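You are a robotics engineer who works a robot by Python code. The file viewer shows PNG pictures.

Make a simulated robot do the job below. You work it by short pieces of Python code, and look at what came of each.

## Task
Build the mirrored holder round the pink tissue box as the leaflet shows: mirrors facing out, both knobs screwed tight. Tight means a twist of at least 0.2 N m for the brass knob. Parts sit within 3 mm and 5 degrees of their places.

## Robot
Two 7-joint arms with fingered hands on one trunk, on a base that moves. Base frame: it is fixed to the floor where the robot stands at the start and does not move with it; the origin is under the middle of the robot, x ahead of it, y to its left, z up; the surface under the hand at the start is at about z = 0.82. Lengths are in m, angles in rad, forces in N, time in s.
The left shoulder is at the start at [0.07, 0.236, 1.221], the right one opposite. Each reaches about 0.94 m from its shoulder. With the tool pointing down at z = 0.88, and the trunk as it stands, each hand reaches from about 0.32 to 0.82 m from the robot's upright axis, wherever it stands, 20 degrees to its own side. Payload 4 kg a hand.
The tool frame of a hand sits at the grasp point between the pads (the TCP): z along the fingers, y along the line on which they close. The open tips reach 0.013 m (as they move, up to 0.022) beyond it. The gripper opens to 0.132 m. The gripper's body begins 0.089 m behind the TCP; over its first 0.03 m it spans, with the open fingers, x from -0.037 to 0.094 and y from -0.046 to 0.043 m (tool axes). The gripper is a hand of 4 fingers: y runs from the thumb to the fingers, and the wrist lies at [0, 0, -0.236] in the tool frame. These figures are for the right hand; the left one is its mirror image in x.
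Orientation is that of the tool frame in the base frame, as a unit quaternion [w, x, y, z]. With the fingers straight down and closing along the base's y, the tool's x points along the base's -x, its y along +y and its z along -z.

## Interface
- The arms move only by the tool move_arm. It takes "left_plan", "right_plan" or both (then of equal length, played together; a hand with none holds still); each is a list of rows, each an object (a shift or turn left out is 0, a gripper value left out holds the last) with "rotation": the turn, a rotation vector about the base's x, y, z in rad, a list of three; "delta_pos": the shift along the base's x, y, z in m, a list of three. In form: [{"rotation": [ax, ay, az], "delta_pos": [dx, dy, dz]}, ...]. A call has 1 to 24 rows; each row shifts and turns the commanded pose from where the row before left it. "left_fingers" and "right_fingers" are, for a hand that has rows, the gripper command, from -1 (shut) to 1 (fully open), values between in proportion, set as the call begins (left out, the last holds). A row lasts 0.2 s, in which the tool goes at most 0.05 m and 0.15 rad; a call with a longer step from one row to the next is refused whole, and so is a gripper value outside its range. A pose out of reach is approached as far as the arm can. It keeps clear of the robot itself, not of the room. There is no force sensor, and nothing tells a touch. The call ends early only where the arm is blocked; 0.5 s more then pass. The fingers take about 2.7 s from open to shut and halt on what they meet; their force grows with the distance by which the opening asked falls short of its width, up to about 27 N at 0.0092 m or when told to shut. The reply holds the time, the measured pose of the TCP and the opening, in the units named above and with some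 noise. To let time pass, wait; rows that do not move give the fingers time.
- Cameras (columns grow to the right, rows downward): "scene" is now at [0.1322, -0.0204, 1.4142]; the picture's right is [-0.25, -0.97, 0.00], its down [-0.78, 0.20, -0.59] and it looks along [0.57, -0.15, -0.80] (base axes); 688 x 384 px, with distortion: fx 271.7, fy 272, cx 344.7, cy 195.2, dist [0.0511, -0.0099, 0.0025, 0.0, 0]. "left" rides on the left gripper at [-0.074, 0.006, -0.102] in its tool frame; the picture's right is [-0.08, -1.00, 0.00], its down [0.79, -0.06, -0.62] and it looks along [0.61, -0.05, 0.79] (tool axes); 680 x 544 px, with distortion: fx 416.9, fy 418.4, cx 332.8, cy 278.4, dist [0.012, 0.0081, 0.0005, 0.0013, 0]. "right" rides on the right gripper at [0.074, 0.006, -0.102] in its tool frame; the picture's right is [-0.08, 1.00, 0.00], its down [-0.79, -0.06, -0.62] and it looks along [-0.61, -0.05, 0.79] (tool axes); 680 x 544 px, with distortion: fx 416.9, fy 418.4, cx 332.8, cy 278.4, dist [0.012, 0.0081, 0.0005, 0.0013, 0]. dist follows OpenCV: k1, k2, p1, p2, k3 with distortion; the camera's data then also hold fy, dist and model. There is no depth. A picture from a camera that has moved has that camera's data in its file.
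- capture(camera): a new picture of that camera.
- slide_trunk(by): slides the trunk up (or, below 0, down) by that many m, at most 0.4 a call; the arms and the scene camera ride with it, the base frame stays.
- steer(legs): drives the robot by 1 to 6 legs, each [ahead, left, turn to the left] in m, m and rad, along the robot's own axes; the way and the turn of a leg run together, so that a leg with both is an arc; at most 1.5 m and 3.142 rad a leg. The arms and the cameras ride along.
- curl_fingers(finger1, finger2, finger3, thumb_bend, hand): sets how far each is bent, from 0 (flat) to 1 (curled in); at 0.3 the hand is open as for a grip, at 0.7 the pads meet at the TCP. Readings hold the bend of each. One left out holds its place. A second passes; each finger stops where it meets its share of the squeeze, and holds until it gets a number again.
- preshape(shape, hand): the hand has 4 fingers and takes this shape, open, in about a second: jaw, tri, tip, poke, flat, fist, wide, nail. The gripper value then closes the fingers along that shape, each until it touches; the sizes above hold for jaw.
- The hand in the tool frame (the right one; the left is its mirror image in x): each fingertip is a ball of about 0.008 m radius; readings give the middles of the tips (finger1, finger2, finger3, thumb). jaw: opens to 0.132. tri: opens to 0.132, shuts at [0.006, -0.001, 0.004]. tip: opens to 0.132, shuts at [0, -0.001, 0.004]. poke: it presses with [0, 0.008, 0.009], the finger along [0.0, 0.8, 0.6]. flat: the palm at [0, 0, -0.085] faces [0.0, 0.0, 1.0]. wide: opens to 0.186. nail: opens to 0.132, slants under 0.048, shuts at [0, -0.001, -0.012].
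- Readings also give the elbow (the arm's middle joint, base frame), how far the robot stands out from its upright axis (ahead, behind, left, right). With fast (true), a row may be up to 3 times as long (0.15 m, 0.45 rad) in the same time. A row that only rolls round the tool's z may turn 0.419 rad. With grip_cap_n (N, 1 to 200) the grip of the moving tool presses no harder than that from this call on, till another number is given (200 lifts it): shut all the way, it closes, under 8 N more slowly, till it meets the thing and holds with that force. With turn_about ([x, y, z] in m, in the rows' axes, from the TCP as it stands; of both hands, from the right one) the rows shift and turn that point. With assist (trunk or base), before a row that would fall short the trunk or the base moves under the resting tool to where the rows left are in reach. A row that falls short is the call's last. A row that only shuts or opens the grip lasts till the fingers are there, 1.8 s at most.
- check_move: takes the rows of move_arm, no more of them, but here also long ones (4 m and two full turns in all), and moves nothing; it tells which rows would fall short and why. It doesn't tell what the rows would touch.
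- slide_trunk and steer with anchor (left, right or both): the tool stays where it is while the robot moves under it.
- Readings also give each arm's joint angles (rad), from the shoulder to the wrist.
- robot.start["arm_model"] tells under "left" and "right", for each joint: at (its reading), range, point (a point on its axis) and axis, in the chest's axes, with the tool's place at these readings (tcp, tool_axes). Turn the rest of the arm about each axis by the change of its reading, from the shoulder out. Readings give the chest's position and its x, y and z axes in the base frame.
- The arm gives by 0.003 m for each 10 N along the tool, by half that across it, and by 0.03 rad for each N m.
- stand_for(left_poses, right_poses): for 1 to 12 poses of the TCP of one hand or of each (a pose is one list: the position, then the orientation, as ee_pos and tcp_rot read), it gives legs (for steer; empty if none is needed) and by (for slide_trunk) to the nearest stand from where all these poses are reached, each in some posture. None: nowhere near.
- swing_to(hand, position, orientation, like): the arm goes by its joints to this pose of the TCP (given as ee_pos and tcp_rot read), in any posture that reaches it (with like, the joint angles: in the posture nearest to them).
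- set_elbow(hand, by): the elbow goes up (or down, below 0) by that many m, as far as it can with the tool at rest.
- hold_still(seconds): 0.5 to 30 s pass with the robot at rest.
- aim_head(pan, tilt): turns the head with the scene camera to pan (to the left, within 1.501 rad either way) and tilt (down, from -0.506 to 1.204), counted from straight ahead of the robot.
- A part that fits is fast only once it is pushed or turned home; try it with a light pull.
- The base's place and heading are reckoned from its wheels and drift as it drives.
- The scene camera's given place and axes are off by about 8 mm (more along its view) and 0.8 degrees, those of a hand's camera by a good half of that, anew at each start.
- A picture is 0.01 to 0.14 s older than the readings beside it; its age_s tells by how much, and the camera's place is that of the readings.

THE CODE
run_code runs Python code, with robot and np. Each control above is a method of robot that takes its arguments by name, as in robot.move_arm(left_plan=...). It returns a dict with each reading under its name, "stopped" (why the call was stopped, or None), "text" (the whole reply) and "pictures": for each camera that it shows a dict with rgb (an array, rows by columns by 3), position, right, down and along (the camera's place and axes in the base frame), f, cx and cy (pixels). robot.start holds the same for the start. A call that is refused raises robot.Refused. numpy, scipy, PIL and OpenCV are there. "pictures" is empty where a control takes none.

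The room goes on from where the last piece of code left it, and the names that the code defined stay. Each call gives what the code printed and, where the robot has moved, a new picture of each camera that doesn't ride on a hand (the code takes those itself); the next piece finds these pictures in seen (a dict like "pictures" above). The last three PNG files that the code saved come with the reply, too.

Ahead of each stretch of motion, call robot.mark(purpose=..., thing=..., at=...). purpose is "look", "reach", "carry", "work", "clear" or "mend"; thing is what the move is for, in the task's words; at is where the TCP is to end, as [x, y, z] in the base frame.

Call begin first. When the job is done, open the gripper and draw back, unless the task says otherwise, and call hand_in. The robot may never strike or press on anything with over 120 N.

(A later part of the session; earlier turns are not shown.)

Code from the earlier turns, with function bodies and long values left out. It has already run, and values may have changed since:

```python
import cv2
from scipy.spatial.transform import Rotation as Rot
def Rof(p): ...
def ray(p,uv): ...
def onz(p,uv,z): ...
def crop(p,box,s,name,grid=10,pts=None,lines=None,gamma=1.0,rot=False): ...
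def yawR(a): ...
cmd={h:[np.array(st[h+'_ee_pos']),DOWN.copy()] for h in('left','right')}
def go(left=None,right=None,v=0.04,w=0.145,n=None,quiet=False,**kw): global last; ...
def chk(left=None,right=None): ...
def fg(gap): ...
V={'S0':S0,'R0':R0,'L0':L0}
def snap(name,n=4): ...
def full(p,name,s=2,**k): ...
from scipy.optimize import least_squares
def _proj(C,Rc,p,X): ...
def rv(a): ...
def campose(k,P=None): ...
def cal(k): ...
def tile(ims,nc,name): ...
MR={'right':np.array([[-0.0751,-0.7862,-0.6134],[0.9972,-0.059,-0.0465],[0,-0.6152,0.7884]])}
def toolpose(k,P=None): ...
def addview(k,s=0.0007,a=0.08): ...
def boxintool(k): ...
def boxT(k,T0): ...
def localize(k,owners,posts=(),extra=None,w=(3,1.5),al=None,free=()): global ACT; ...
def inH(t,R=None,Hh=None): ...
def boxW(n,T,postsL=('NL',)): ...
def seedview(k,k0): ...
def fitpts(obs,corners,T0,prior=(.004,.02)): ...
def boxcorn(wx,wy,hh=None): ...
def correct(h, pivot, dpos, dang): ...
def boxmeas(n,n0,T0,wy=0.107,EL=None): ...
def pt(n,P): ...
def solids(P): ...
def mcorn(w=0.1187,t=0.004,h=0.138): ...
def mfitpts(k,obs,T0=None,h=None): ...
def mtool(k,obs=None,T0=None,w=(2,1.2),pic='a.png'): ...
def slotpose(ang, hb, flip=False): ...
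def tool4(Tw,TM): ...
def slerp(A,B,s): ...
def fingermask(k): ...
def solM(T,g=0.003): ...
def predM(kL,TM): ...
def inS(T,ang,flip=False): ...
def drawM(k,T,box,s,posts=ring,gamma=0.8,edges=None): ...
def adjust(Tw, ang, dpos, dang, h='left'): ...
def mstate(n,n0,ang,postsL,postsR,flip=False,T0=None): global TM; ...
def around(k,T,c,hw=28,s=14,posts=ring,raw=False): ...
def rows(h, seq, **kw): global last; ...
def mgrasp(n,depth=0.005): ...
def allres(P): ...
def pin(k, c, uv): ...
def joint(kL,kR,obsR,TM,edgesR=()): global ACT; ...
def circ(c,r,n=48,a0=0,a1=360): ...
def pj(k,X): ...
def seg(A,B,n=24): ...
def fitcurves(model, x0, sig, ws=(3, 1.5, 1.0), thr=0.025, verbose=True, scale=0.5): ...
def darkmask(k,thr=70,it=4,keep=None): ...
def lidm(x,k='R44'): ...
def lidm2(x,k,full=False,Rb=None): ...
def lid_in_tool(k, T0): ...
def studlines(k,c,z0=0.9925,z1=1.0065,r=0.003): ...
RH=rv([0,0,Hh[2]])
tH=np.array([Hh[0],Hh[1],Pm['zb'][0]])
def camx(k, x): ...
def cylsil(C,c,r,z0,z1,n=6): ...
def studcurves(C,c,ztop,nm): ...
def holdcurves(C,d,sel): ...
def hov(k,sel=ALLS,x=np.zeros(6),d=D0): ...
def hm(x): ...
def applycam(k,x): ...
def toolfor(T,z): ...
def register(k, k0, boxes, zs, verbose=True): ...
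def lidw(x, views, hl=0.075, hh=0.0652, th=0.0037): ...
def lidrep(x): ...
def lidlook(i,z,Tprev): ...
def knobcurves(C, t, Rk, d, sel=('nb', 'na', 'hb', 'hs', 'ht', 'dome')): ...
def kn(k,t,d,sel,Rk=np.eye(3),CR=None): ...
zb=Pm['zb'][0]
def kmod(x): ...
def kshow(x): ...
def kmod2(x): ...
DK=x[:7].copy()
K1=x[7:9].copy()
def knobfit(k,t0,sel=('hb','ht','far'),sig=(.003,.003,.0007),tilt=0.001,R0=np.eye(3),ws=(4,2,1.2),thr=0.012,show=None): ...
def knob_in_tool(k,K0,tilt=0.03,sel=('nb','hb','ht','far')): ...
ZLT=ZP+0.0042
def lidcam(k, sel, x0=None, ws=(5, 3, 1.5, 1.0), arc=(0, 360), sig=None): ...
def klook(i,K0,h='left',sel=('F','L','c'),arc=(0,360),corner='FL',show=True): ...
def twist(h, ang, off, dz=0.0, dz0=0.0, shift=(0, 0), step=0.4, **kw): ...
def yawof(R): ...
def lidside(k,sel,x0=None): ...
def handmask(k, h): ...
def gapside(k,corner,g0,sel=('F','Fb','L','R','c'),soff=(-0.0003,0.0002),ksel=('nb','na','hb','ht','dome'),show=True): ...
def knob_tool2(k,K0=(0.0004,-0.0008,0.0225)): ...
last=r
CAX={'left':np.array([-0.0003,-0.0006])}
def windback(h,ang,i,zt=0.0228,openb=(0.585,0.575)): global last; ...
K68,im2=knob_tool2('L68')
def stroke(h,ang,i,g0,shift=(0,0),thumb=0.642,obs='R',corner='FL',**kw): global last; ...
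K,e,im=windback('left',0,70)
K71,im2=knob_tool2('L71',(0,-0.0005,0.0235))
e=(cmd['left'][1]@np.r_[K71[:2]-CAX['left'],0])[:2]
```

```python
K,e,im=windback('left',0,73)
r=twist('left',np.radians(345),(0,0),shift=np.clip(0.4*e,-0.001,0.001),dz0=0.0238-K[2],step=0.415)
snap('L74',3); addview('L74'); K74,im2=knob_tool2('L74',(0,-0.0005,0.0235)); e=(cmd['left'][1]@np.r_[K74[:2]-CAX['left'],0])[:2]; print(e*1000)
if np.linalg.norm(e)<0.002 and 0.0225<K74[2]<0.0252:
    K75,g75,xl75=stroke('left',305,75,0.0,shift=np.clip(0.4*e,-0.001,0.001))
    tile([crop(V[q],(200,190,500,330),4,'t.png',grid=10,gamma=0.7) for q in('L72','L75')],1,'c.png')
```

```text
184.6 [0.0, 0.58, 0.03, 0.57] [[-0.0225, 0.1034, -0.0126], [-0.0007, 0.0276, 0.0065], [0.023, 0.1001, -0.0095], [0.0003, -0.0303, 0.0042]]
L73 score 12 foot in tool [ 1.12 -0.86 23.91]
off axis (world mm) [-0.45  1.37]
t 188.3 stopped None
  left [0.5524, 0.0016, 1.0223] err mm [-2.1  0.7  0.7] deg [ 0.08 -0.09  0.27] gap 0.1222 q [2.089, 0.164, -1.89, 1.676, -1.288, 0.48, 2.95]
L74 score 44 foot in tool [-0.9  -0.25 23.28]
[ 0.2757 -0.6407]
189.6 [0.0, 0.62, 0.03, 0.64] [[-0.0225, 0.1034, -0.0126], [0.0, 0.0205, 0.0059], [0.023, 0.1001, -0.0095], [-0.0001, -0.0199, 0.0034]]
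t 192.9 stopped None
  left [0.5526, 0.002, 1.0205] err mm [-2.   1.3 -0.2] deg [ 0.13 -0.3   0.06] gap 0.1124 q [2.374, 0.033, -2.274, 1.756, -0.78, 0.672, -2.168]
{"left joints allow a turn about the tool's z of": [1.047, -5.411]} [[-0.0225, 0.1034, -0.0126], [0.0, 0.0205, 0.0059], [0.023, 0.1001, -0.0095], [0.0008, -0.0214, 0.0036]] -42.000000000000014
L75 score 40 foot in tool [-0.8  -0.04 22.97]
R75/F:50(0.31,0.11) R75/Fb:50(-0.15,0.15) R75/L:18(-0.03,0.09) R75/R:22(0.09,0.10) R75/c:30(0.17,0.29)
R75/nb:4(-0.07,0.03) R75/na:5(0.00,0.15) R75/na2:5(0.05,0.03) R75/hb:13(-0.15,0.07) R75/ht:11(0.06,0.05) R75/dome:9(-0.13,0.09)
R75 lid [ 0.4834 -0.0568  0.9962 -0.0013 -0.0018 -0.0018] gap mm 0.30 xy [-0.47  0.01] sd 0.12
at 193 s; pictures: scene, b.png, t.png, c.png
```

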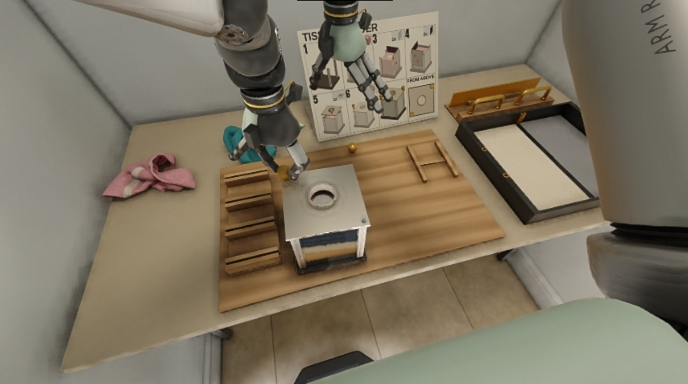

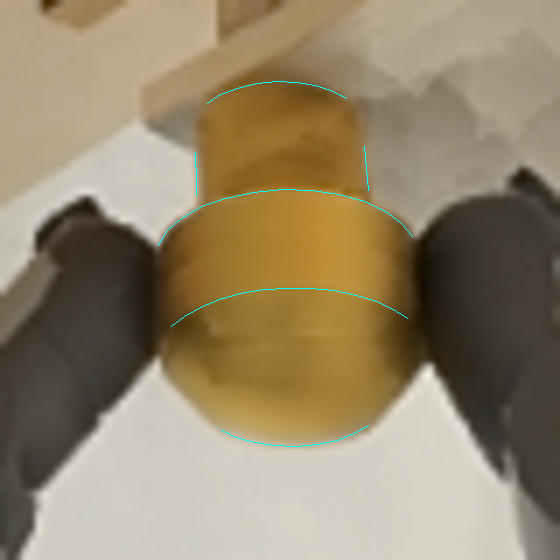

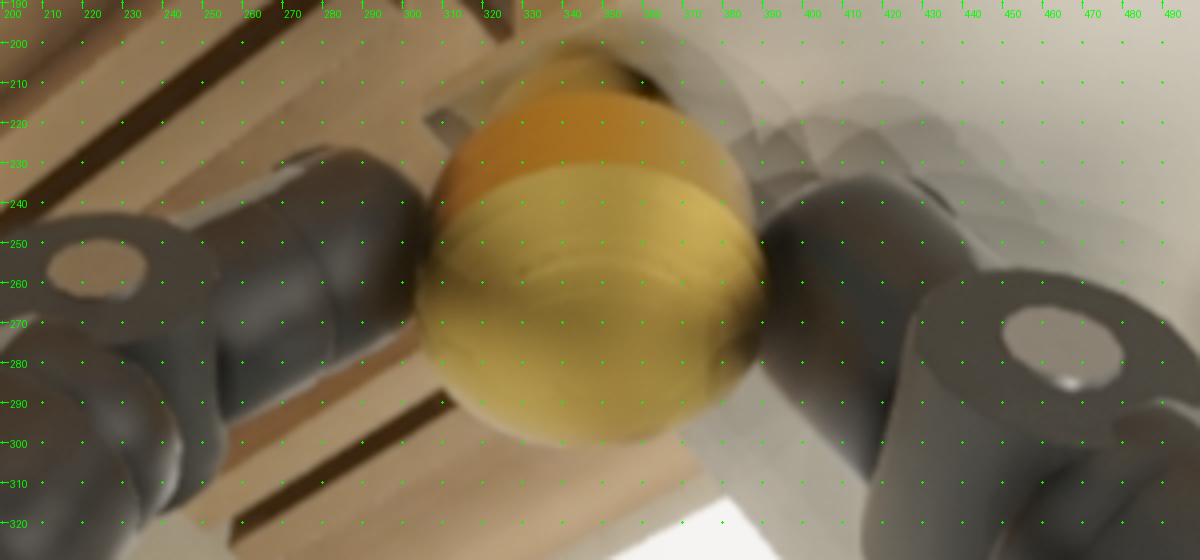

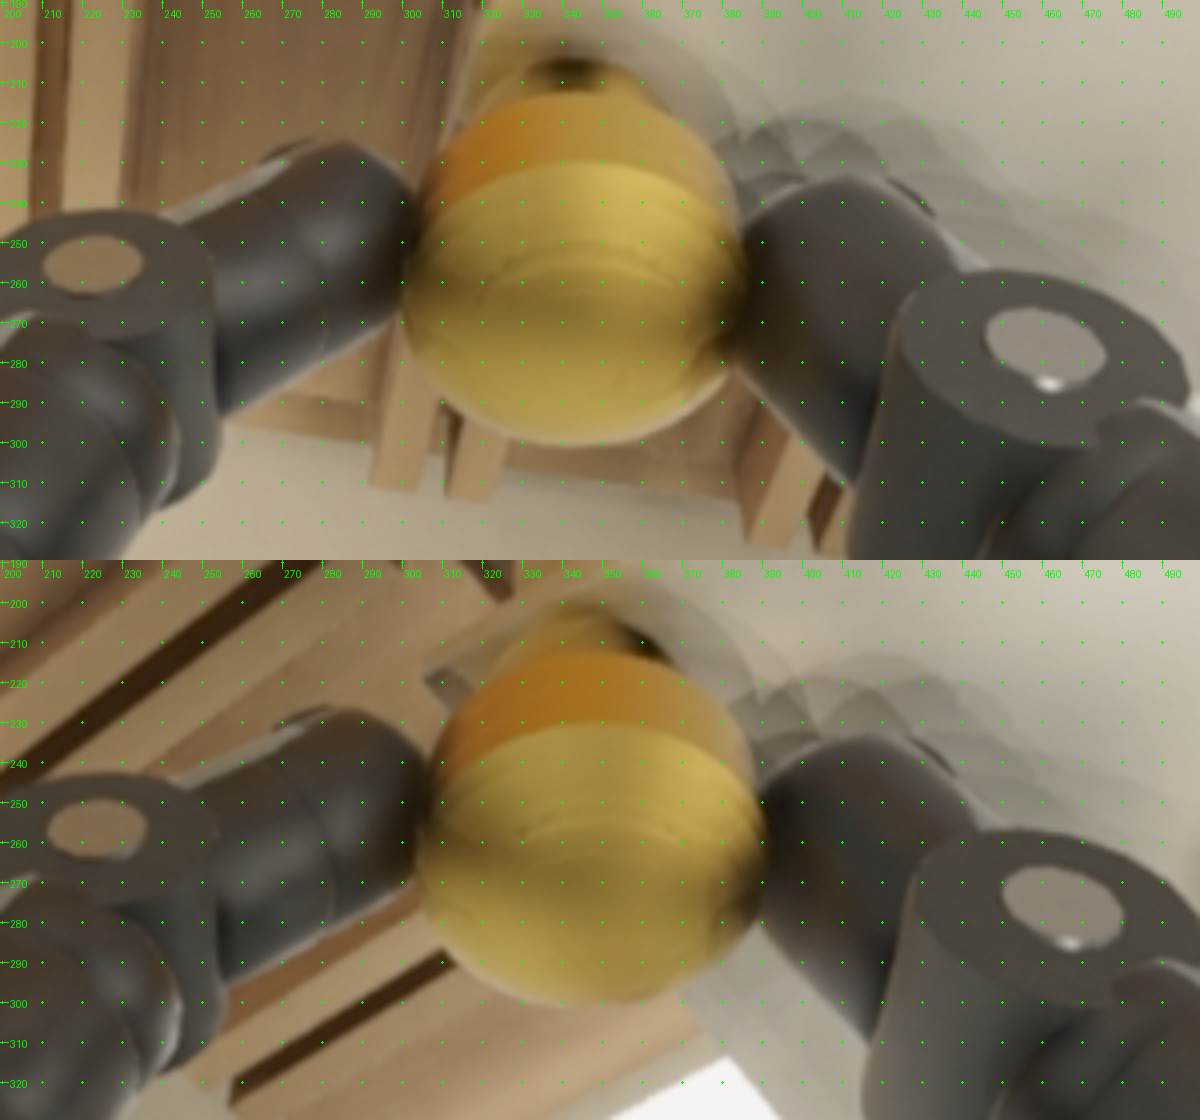

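```python
r=go(left=tuple(cmd['left']),n=7,left_fingers=-1,grip_cap_n=200)
print(r['left_shape'],r['left_bend'],r['left_fingertips'])
for q in('L76','R76'): snap(q,8); addview(q)
tile([crop(V[q],(200,190,500,330),4,'t.png',grid=10,gamma=0.7) for q in('L75','L76')],1,'a.png')
full(V['L76'],'b.png',2); crop(V['R76'],(240,400,480,544),5,'c.png',grid=0)
```

```text
t 195.1 stopped None
  left [0.5527, 0.0025, 1.0203] err mm [-1.9  1.8 -0.4] deg [ 0.17 -0.19  0.16] gap 0.0191 q [2.374, 0.033, -2.274, 1.756, -0.78, 0.672, -2.164]
tip [0.22, 0.63, 0.16, 0.64] [[-0.0228, 0.0815, 0.0019], [0.0001, 0.0179, 0.0063], [0.0233, 0.087, -0.0003], [-0.0001, -0.0205, 0.0036]]
at 195 s; pictures: scene, a.png, b.png, c.png
```

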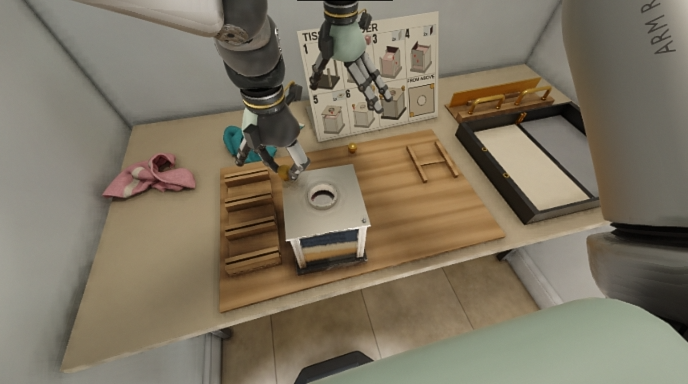

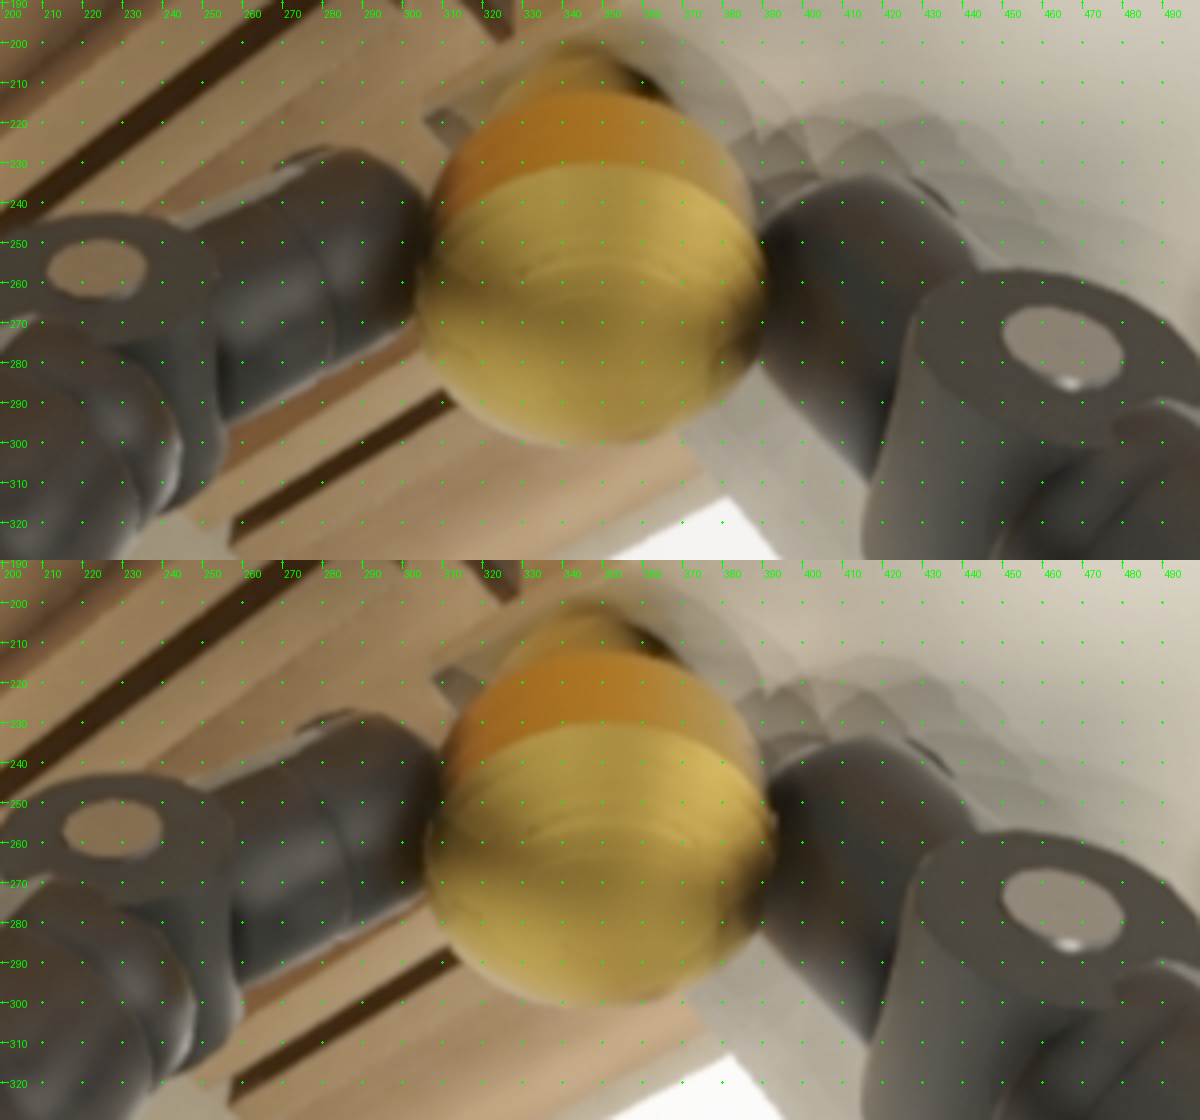

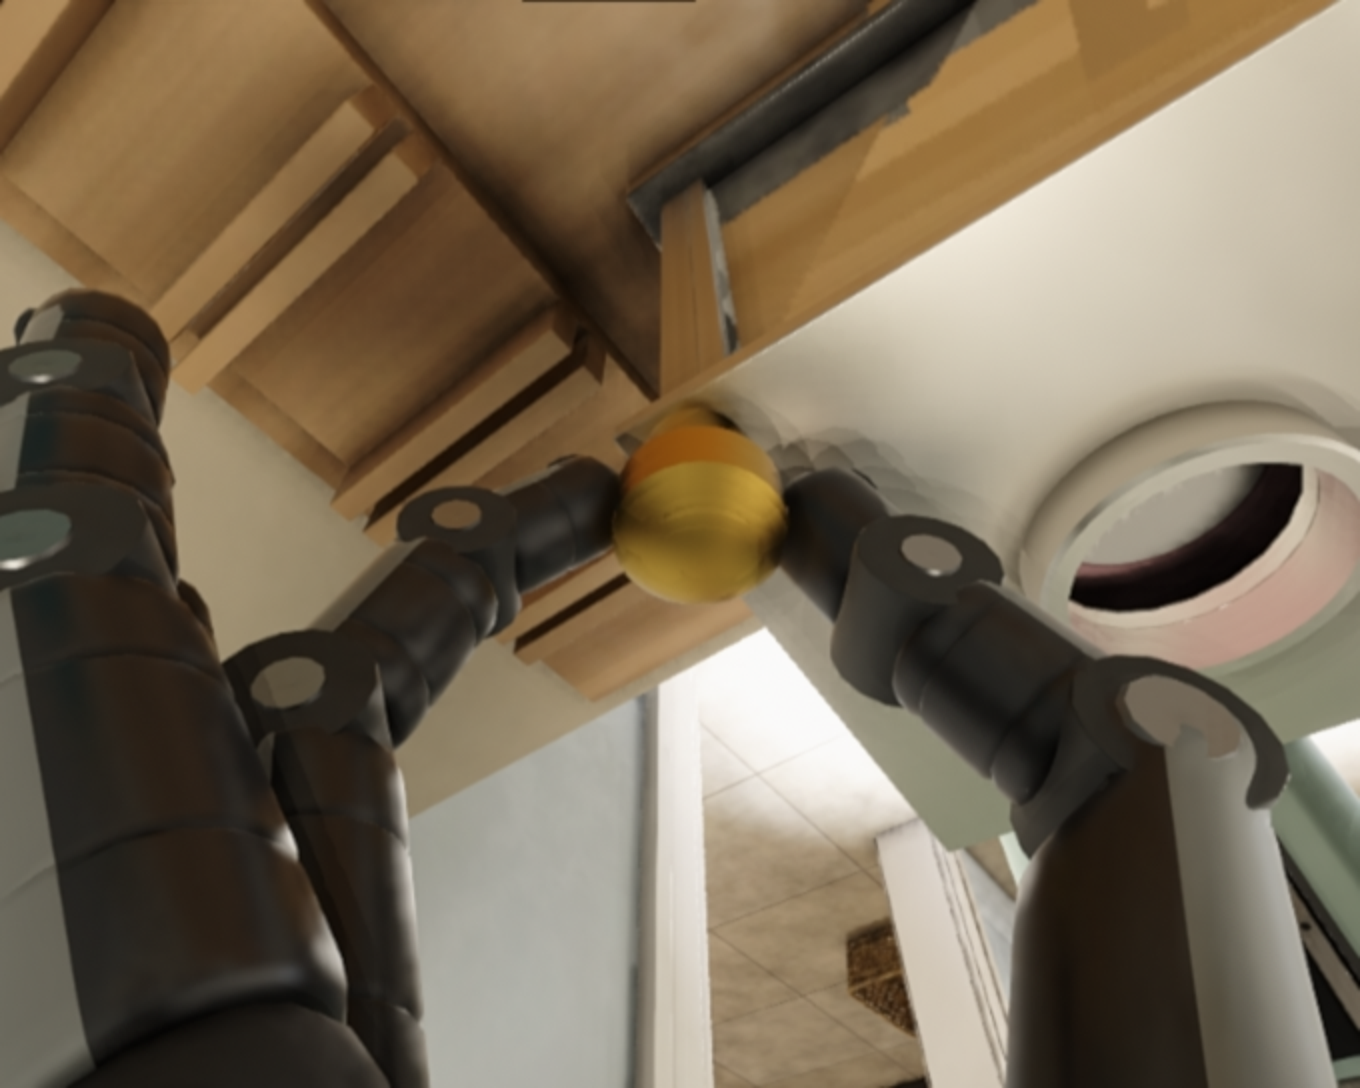

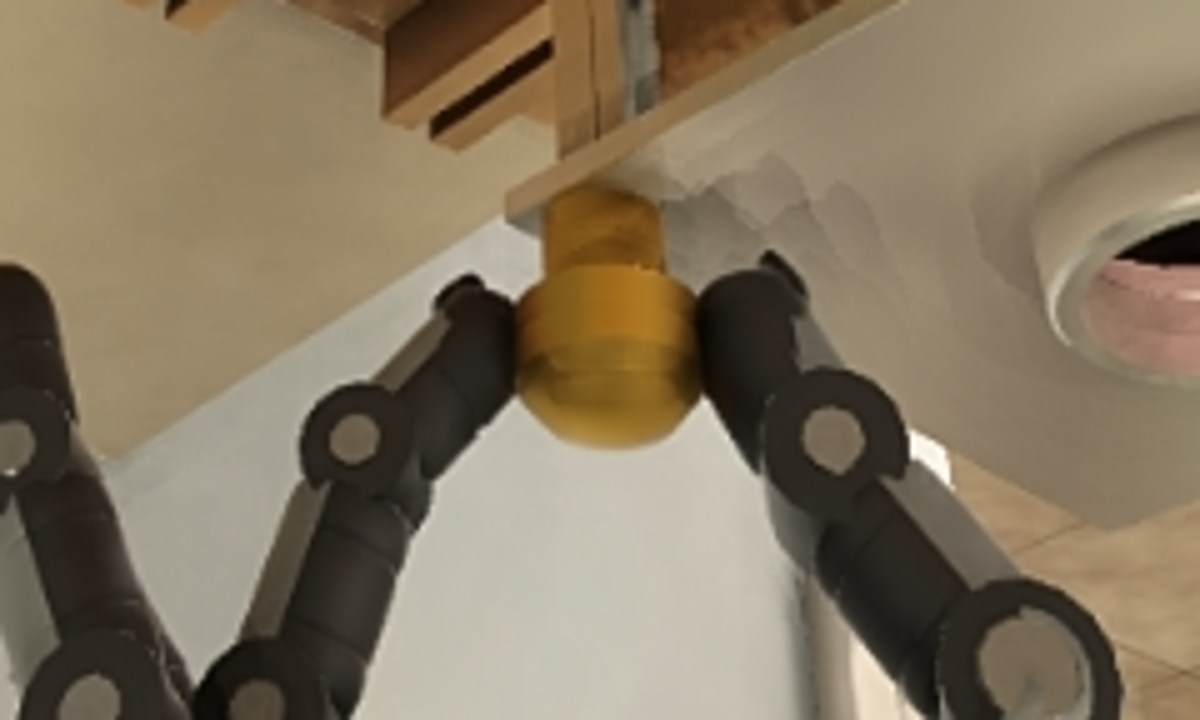

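```python
r=twist('left',-np.radians(18),(0,0),step=np.radians(4.5))
print(r['left_bend'],r['left_fingertips'],{k:v for k,v in last.items() if 'allow' in k})
for q in('L77','R77'): snap(q,8); addview(q)
g77,xl77=gapside('R77','FL',0.0003,show=False)
def camyaw_err(k):
    h=V[k]['cam']; Rt=Rof(V[k])@MR[h].T; return np.degrees(Rot.from_matrix(Rt@V[k]['cmd'][h][1].T).as_rotvec())
for k in('L59','L61','L62','L63','L65','L66','L67','L68','L69','L70','L71','L72','L73','L74','L75','L76','L77'): print(k,round(yawof(V[k]['cmd']['left'][1])),np.round(camyaw_err(k),2))
tile([crop(V[q],(200,190,500,330),4,'t.png',grid=10,gamma=0.7) for q in('L76','L77')],1,'a.png')
```

```text
t 196.4 stopped None
  left [0.5531, 0.002, 1.0204] err mm [-1.5  1.3 -0.3] deg [ 0.35 -0.07  0.67] gap 0.0192 q [2.402, 0.007, -2.318, 1.759, -0.714, 0.691, -2.442]
[0.27, 0.64, 0.16, 0.64] [[-0.0228, 0.0761, 0.0039], [0.0001, 0.0179, 0.0063], [0.0233, 0.087, -0.0003], [-0.0003, -0.0199, 0.0028]] {"left joints allow a turn about the tool's z of": [0.698, -5.76]}
R77/F:41(0.81,0.09) R77/Fb:50(-0.17,0.21) R77/L:20(-0.05,0.12) R77/R:20(0.07,0.14) R77/c:30(0.10,0.27)
R77/nb:4(-0.01,0.03) R77/na:5(-0.02,0.09) R77/na2:5(0.03,0.06) R77/hb:12(-0.30,0.11) R77/ht:13(0.07,0.05) R77/dome:9(-0.13,0.14)
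R77 lid [ 0.4831 -0.0568  0.9961 -0.0014 -0.0021 -0.0015] gap mm 0.23 xy [-0.45  0.03] sd 0.11
L59 -115 [ 0.03 -0.16  0.25]
L61 134 [-0.11  0.2  -0.14]
L62 -66 [ 0.28 -0.33 -0.04]
L63 -66 [ 0.27 -0.28  0.09]
L65 -100 [0.08 0.01 0.3 ]
L66 -76 [ 0.15 -0.04  0.2 ]
L67 -76 [ 0.27 -0.07  0.27]
L68 -97 [ 0.17 -0.25  0.27]
L69 -82 [ 0.03 -0.01 -0.13]
L70 -82 [-0.06  0.01  0.11]
L71 -97 [0.14 0.02 0.16]
L72 -82 [0.19 0.19 0.12]
L73 -82 [0.25 0.13 0.11]
L74 -97 [ 0.16 -0.05  0.25]
L75 -42 [ 0.29 -0.03  0.12]
L76 -42 [ 0.22 -0.19  0.21]
L77 -60 [0.35 0.08 0.55]
at 196 s; pictures: scene, t.png, a.png
```

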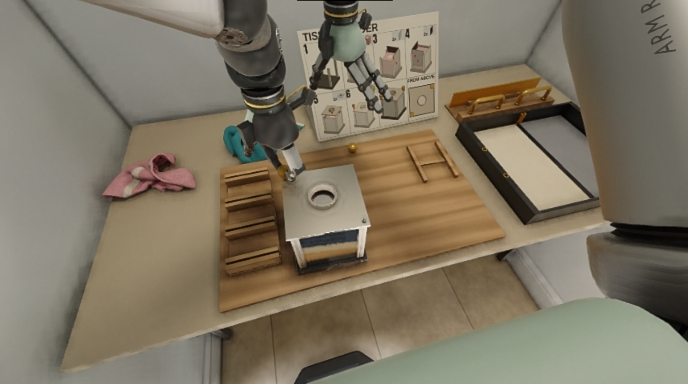

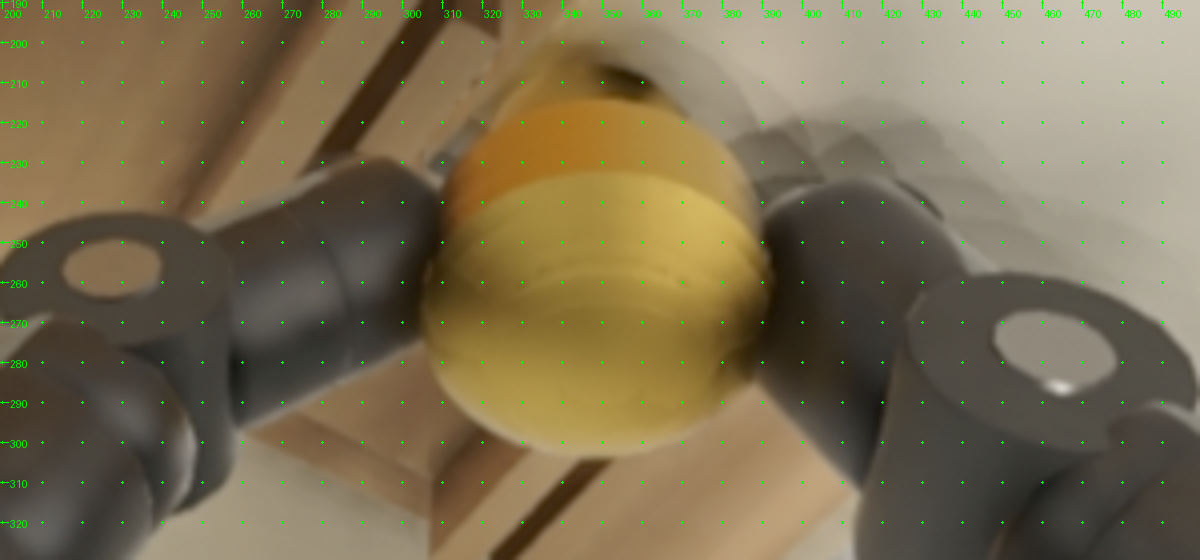

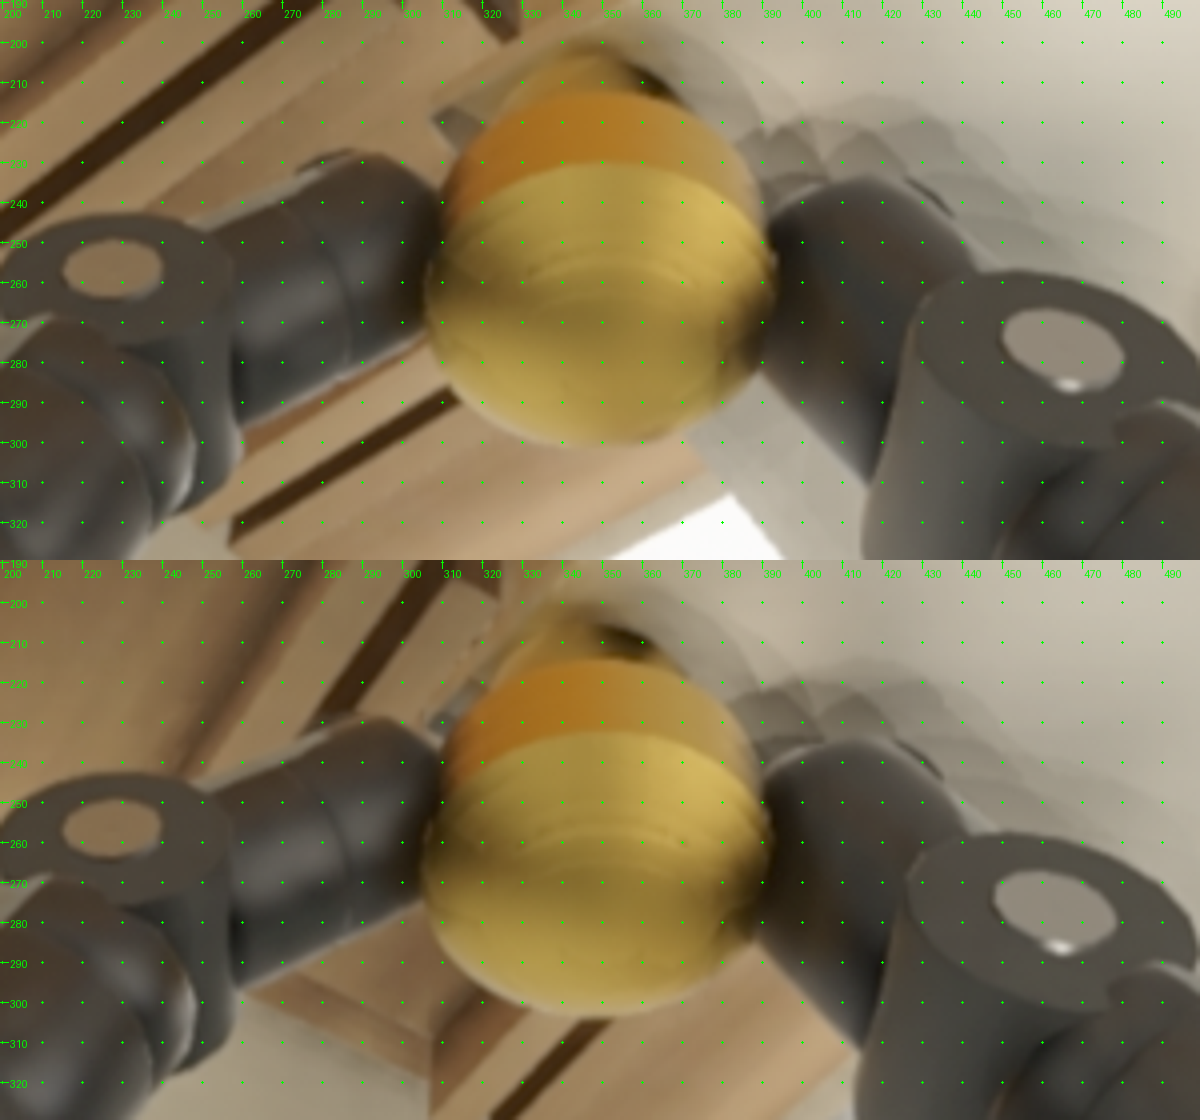

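```python
r=twist('left',-np.radians(26),(0,0),step=np.radians(6.5))
print(r['left_bend'],r['left_fingertips'],{k:v for k,v in last.items() if 'allow' in k})
for q in('L78','R78'): snap(q,8); addview(q)
g78,xl78=gapside('R78','FL',0.0003,show=False)
print(np.round(camyaw_err('L78'),2))
tile([crop(V[q],(200,190,500,330),4,'t.png',grid=10,gamma=0.7) for q in('L77','L78')],1,'a.png')
crop(V['R78'],(240,400,480,544),5,'c.png',grid=0)
```

```text
t 197.7 stopped None
  left [0.5531, 0.0004, 1.0201] err mm [-1.5 -0.3 -0.6] deg [ 0.41 -0.07  0.46] gap 0.0194 q [2.445, -0.03, -2.382, 1.768, -0.607, 0.714, -2.848]
[0.27, 0.64, 0.16, 0.64] [[-0.0228, 0.0783, 0.0039], [-0.0006, 0.0182, 0.0051], [0.0233, 0.087, -0.0003], [-0.0003, -0.0199, 0.0028]] {"left joints allow a turn about the tool's z of": [0.175, -6.109]}
R78/F:47(0.30,0.13) R78/Fb:49(-0.15,0.17) R78/L:28(-0.05,0.10) R78/R:21(0.03,0.15) R78/c:29(-0.01,0.42)
R78/nb:4(-0.04,0.01) R78/na:5(0.48,0.05) R78/na2:1(0.39,0.00) R78/hb:8(-0.17,0.17) R78/ht:12(0.02,0.13) R78/dome:9(-0.06,0.18)
R78 lid [ 0.4833 -0.0568  0.9963 -0.0017 -0.0019 -0.0036] gap mm 0.22 xy [-0.58 -0.08] sd 0.12
[ 0.44 -0.04  0.56]
at 198 s; pictures: scene, t.png, a.png, c.png
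```

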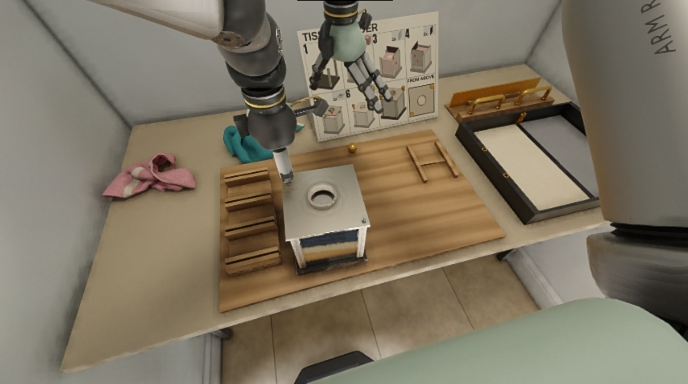

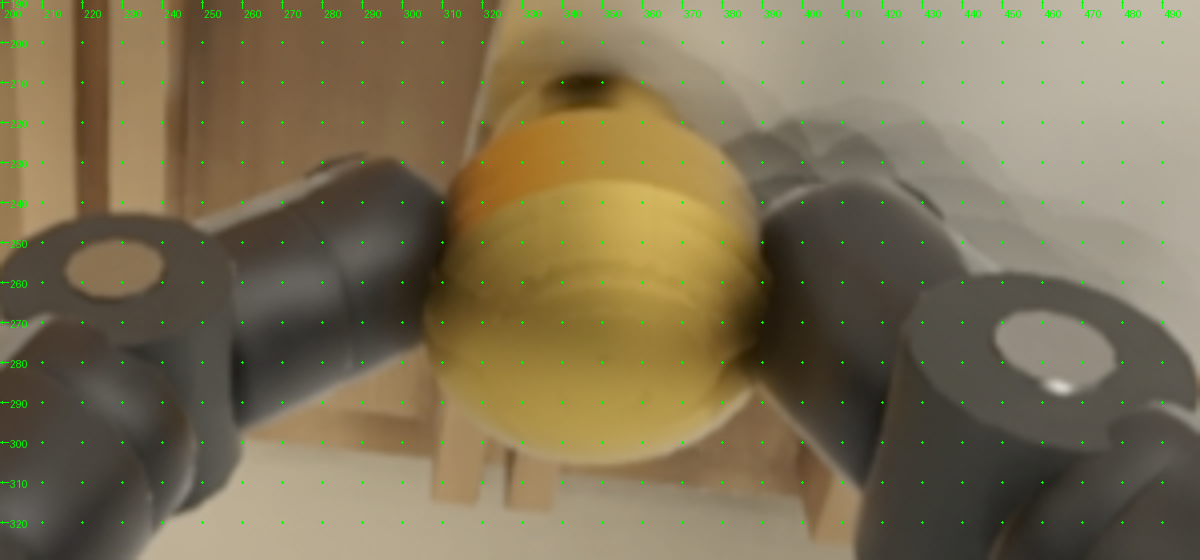

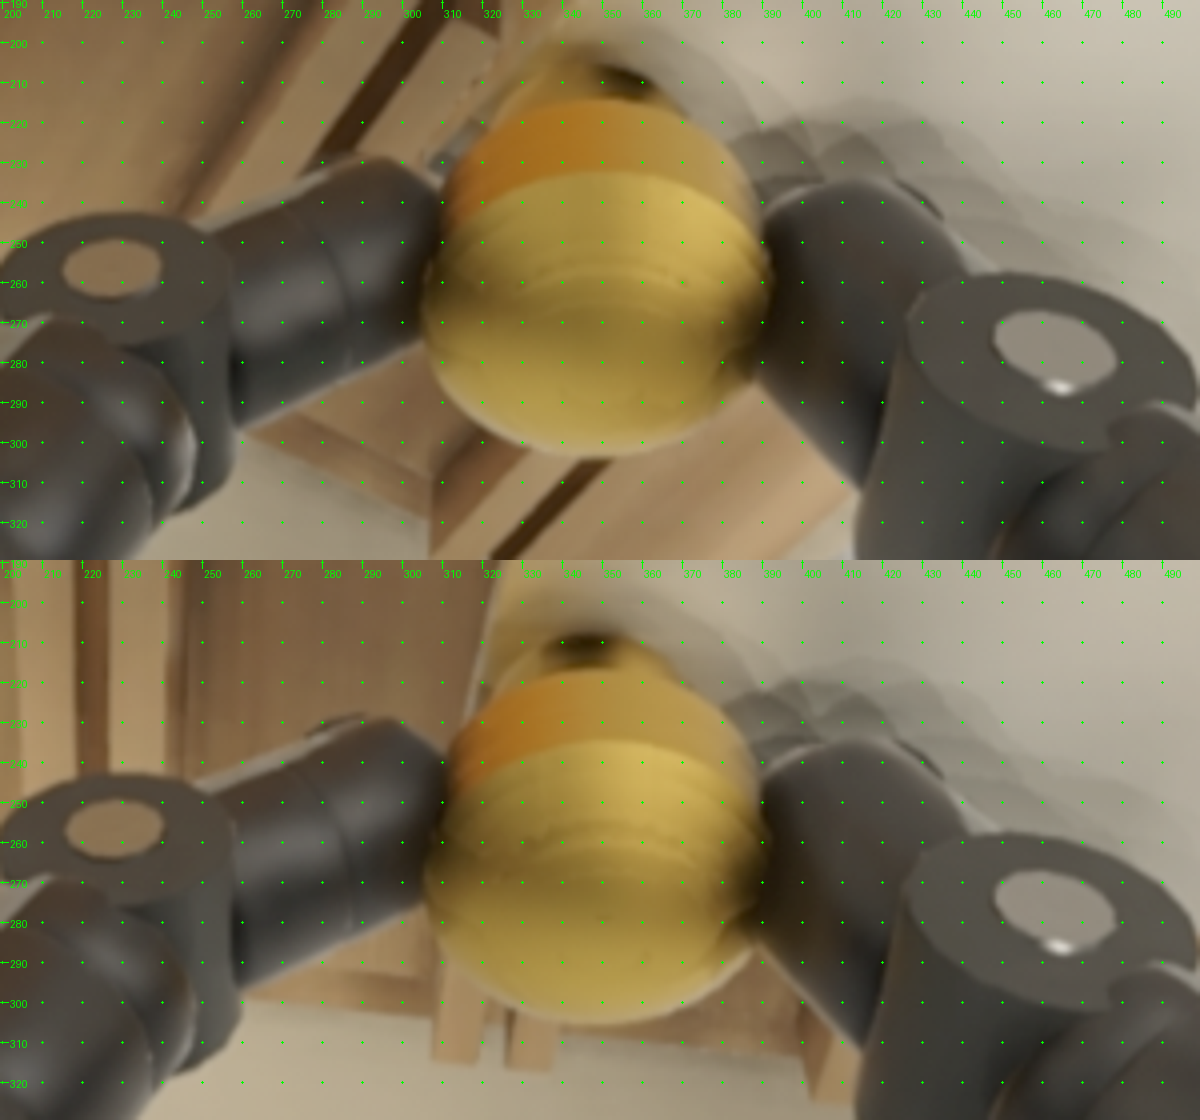

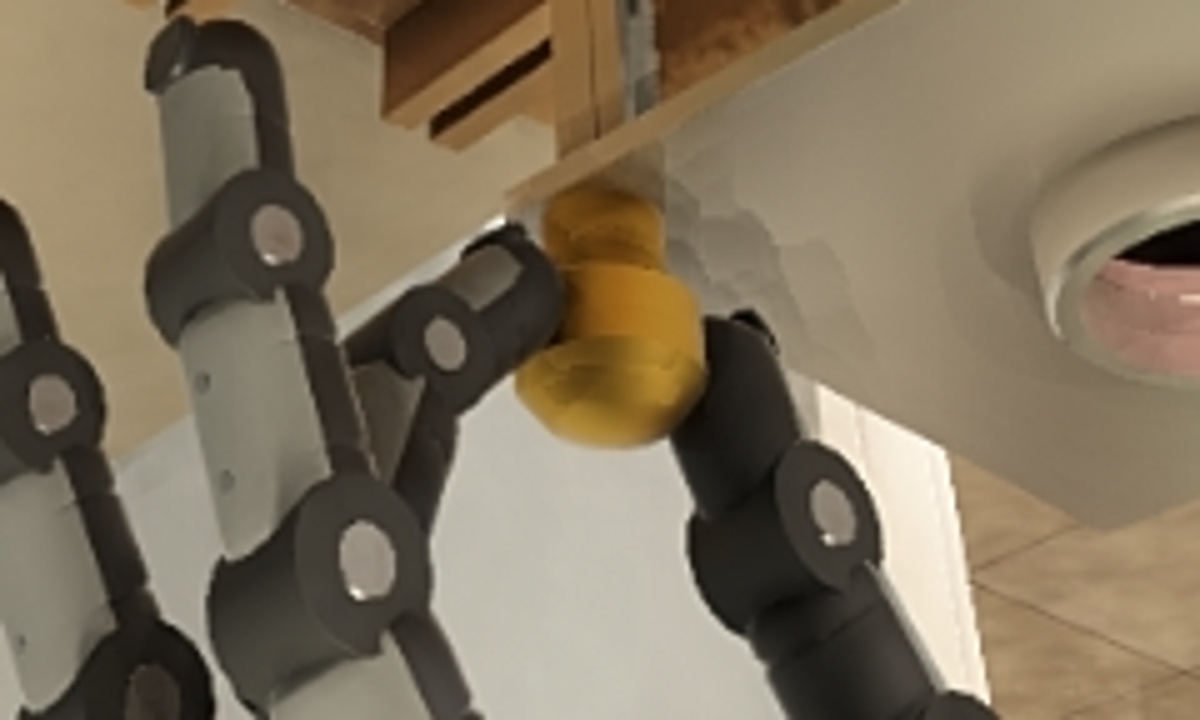

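```python
robot.mark(purpose='clear',thing='brass knob',at=[0.5546,0.0007,1.07])
r=go(left=tuple(cmd['left']),n=3,left_fingers=fg(0.05))
print(r['left_bend'],r['left_fingertips'])
for q in('L79','R79'): snap(q,8); addview(q)
print(np.round(camyaw_err('L79'),2))
def autoreg(k,k0,zfun,mask,n=120,h=10):
    a=cv2.GaussianBlur(cv2.cvtColor(V[k0]['rgb'],cv2.COLOR_RGB2GRAY).astype(np.float32),(0,0),0.9); b=cv2.GaussianBlur(cv2.cvtColor(V[k]['rgb'],cv2.COLOR_RGB2GRAY).astype(np.float32),(0,0),0.9)
    m=(~mask).astype(np.uint8); m[:h+8]=0; m[-h-8:]=0; m[:,:h+8]=0; m[:,-h-8:]=0
    P=cv2.goodFeaturesToTrack(a,n,0.004,12,mask=m,blockSize=7).reshape(-1,2).round().astype(int)
    C0,R0=campose(k0); X=[];U=[];Q=[]
    for u,v in P:
        M=np.array([[1,0,u-h],[0,1,v-h]],np.float32)
        try: cc,M=cv2.findTransformECC(a[v-h:v+h+1,u-h:u+h+1],b,M,cv2.MOTION_TRANSLATION,(3,80,1e-6),None,1)
        except cv2.error: continue
        z=zfun(u,v)
        if cc<0.985 or z is None: continue
        d=ray(cal(k0),(u,v)); X.append(C0+d*(z-C0[2])/d[2]); U.append(M[:,2]+h); Q.append((u,v))
    X=np.array(X);U=np.array(U)
    f=lambda x:np.r_[((_proj(C0+x[:3],rv(x[3:])@R0,V[k],X)-U)/0.1).ravel(),x[:3]/0.003,x[3:]/0.03]
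    s=least_squares(f,np.zeros(6),x_scale=0.001,loss='cauchy'); sd=np.sqrt(np.diag(np.linalg.pinv(s.jac.T@s.jac)))
    print(len(X),'shift mm',np.round(s.x[:3]*1000,2),'turn deg',np.round(np.degrees(s.x[3:]),3),'sd',np.round(np.degrees(sd[3:]),3),'median res',np.median(np.abs(s.fun[:-6]))*0.1)
    return s.x,Q
def zscene(k):
    p=cal(k)
    def zf(u,v):
        q=(onz(p,(u,v),ZLT)-tH)@RH
        if max(abs(q[0]),abs(q[1]))<0.08: return None if np.hypot(q[0],q[1])>0.04 else 1.005
        q=onz(p,(u,v),0.85); qq=(q-tH)@RH
        if max(abs(qq[0]),abs(qq[1]))<0.07: return None
        if q[0]<0.355: return 0.0
        return 0.852 if 0.04<q[1]<0.17 and 0.43<q[0]<0.73 else 0.828
    return zf
yy,xx=np.mgrid[:544,:680]
mk=darkmask('L78',thr=80,it=14)|darkmask('L79',thr=80,it=14)|(np.hypot(xx-347,yy-255)<70)
x,Q=autoreg('L79','L78',zscene('L78'),mk)
full(V['L79'],'a.png',2,pts=Q)
print('twist N m',-x[5]/0.03)
g79,xl79=gapside('R79','FL',0.0003,show=False); crop(V['R79'],(300,410,420,520),8,'b.png',grid=0)
```

```text
t 199.6 stopped None
  left [0.5537, 0.0022, 1.0211] err mm [-0.9  1.5  0.4] deg [0.24 0.09 0.05] gap 0.0505 q [2.447, -0.03, -2.384, 1.766, -0.606, 0.717, -2.857]
[0.02, 0.55, 0.02, 0.54] [[-0.0227, 0.1021, -0.0114], [0.0002, 0.0332, 0.0045], [0.0227, 0.1009, -0.0095], [-0.0003, -0.035, 0.0037]]
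[ 0.39 -0.03  0.1 ]
73 shift mm [0.04 1.04 1.22] turn deg [-0.073  0.067 -0.353] sd [0.011 0.012 0.012] median res 0.2999535661416388
twist N m 0.20509071123010233
R79/F:49(0.31,0.18) R79/Fb:50(-0.11,0.16) R79/L:26(-0.06,0.11) R79/R:20(0.03,0.10) R79/c:28(0.11,0.38)
R79/nb:4(-0.11,0.04) R79/na:5(-0.09,0.22) R79/na2:5(0.04,0.01) R79/hb:13(-0.20,0.17) R79/ht:10(0.10,0.11) R79/dome:9(-0.12,0.14)
R79 lid [ 0.4834 -0.0567  0.9963 -0.0017 -0.0019 -0.0036] gap mm 0.21 xy [-0.46  0.02] sd 0.12
at 200 s; pictures: scene, a.png, t.png, b.png
```

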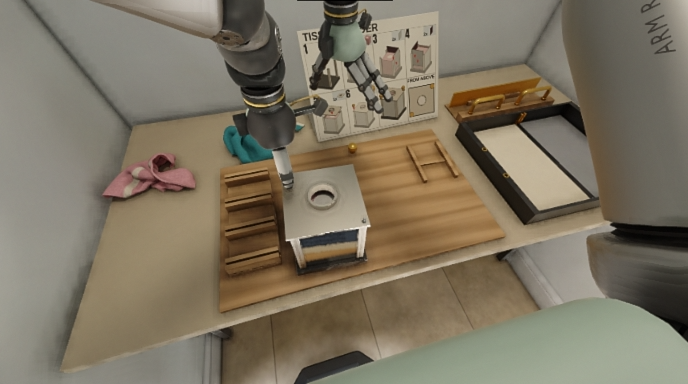

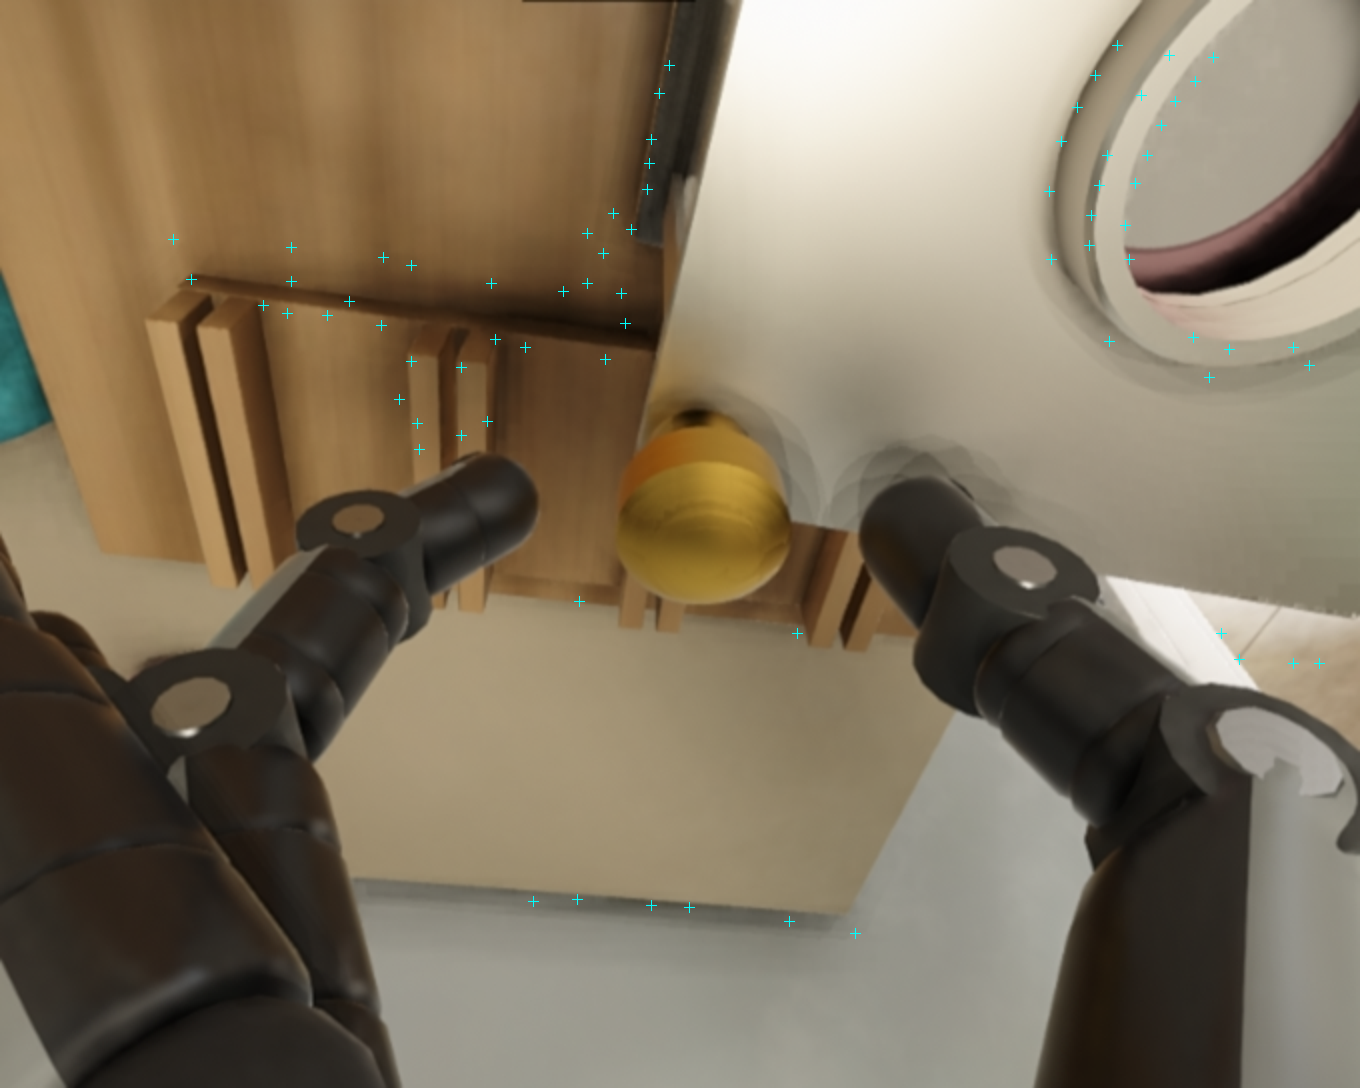

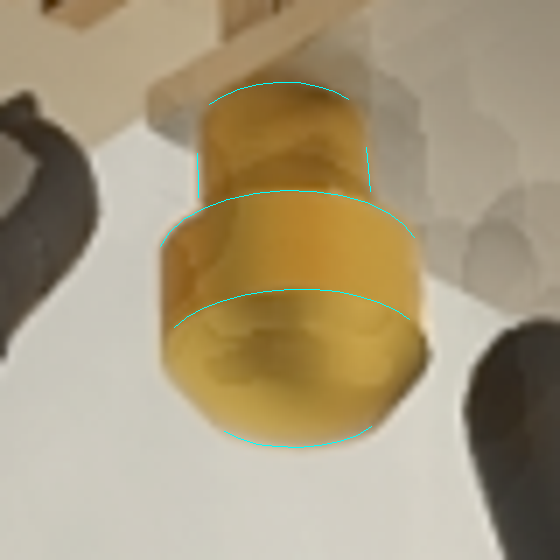

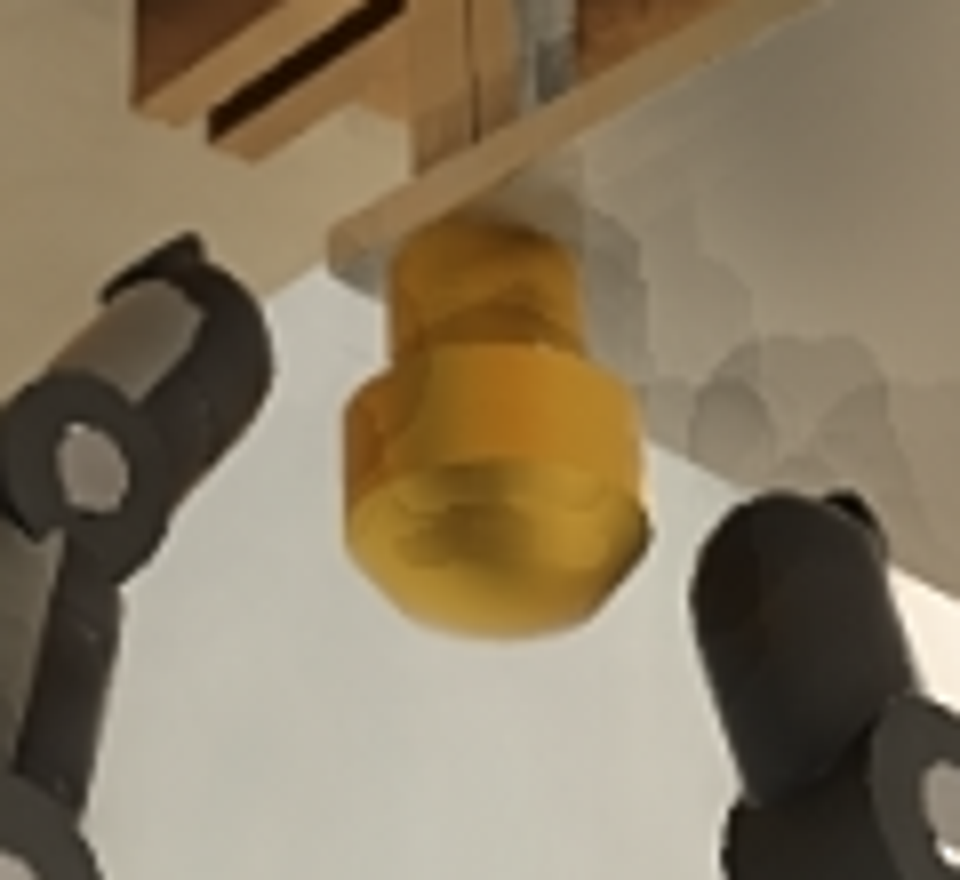

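```python
pl=cmd['left'][0].copy(); yl=yawof(cmd['left'][1])
Lw=[(pl+[0,0,0.035],yawR(yl+20)),(np.array([0.535,0.06,1.075]),yawR(yl+75)),(np.array([0.50,0.15,1.08]),yawR(73))]
Rw=[(np.array([0.742,-0.19,0.99]),yawR(148)),(np.array([K1[0],K1[1],0.895]),yawR(160))]
chk(left=Lw,right=Rw)
robot.mark(purpose='reach',thing='brass knob',at=[K1[0],K1[1],0.857])
try:
    r=go(left=Lw,right=Rw,w=0.33,v=0.035,left_fingers=1,right_fingers=fg(0.046))
except robot.Refused as e:
    print('refused',e); r=None
if r is not None:
    print(r['right_fingertips'])
    for k in('L80','R80','S80'): snap(k,5); addview(k)
    t,Rk,sd,im=knobfit('R80',np.r_[K1,zb],sig=(.003,.003,.002)); tp,Rp=toolpose('R80'); print(t,'tool',tp,'knob foot in tool',(t-tp)@Rp*1000)
    t1,Rk,sd,im=knobfit('R80',np.r_[K1,zb],sig=(.003,.003,.0001)); print(t1,'in tool',(t1-tp)@Rp*1000)
    full(V['L80'],'a.png',2); full(V['R80'],'b.png',2,lines=[m[2] for m in kn('R80',t,DK,('hb','ht','far'))])
```

```text
every row is in reach
left fingertips at the last pose, as now bent (base frame): [[0.408, 0.202, 1.092], [0.467, 0.16, 1.075], [0.395, 0.158, 1.091], [0.532, 0.141, 1.077]]
right fingertips at the last pose, as now bent (base frame): [[0.737, -0.3, 0.908], [0.725, -0.266, 0.891], [0.693, -0.285, 0.908], [0.776, -0.125, 0.892]]
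refused row 2 steps farther than a row can; nothing moved
at 200 s; pictures: scene
```

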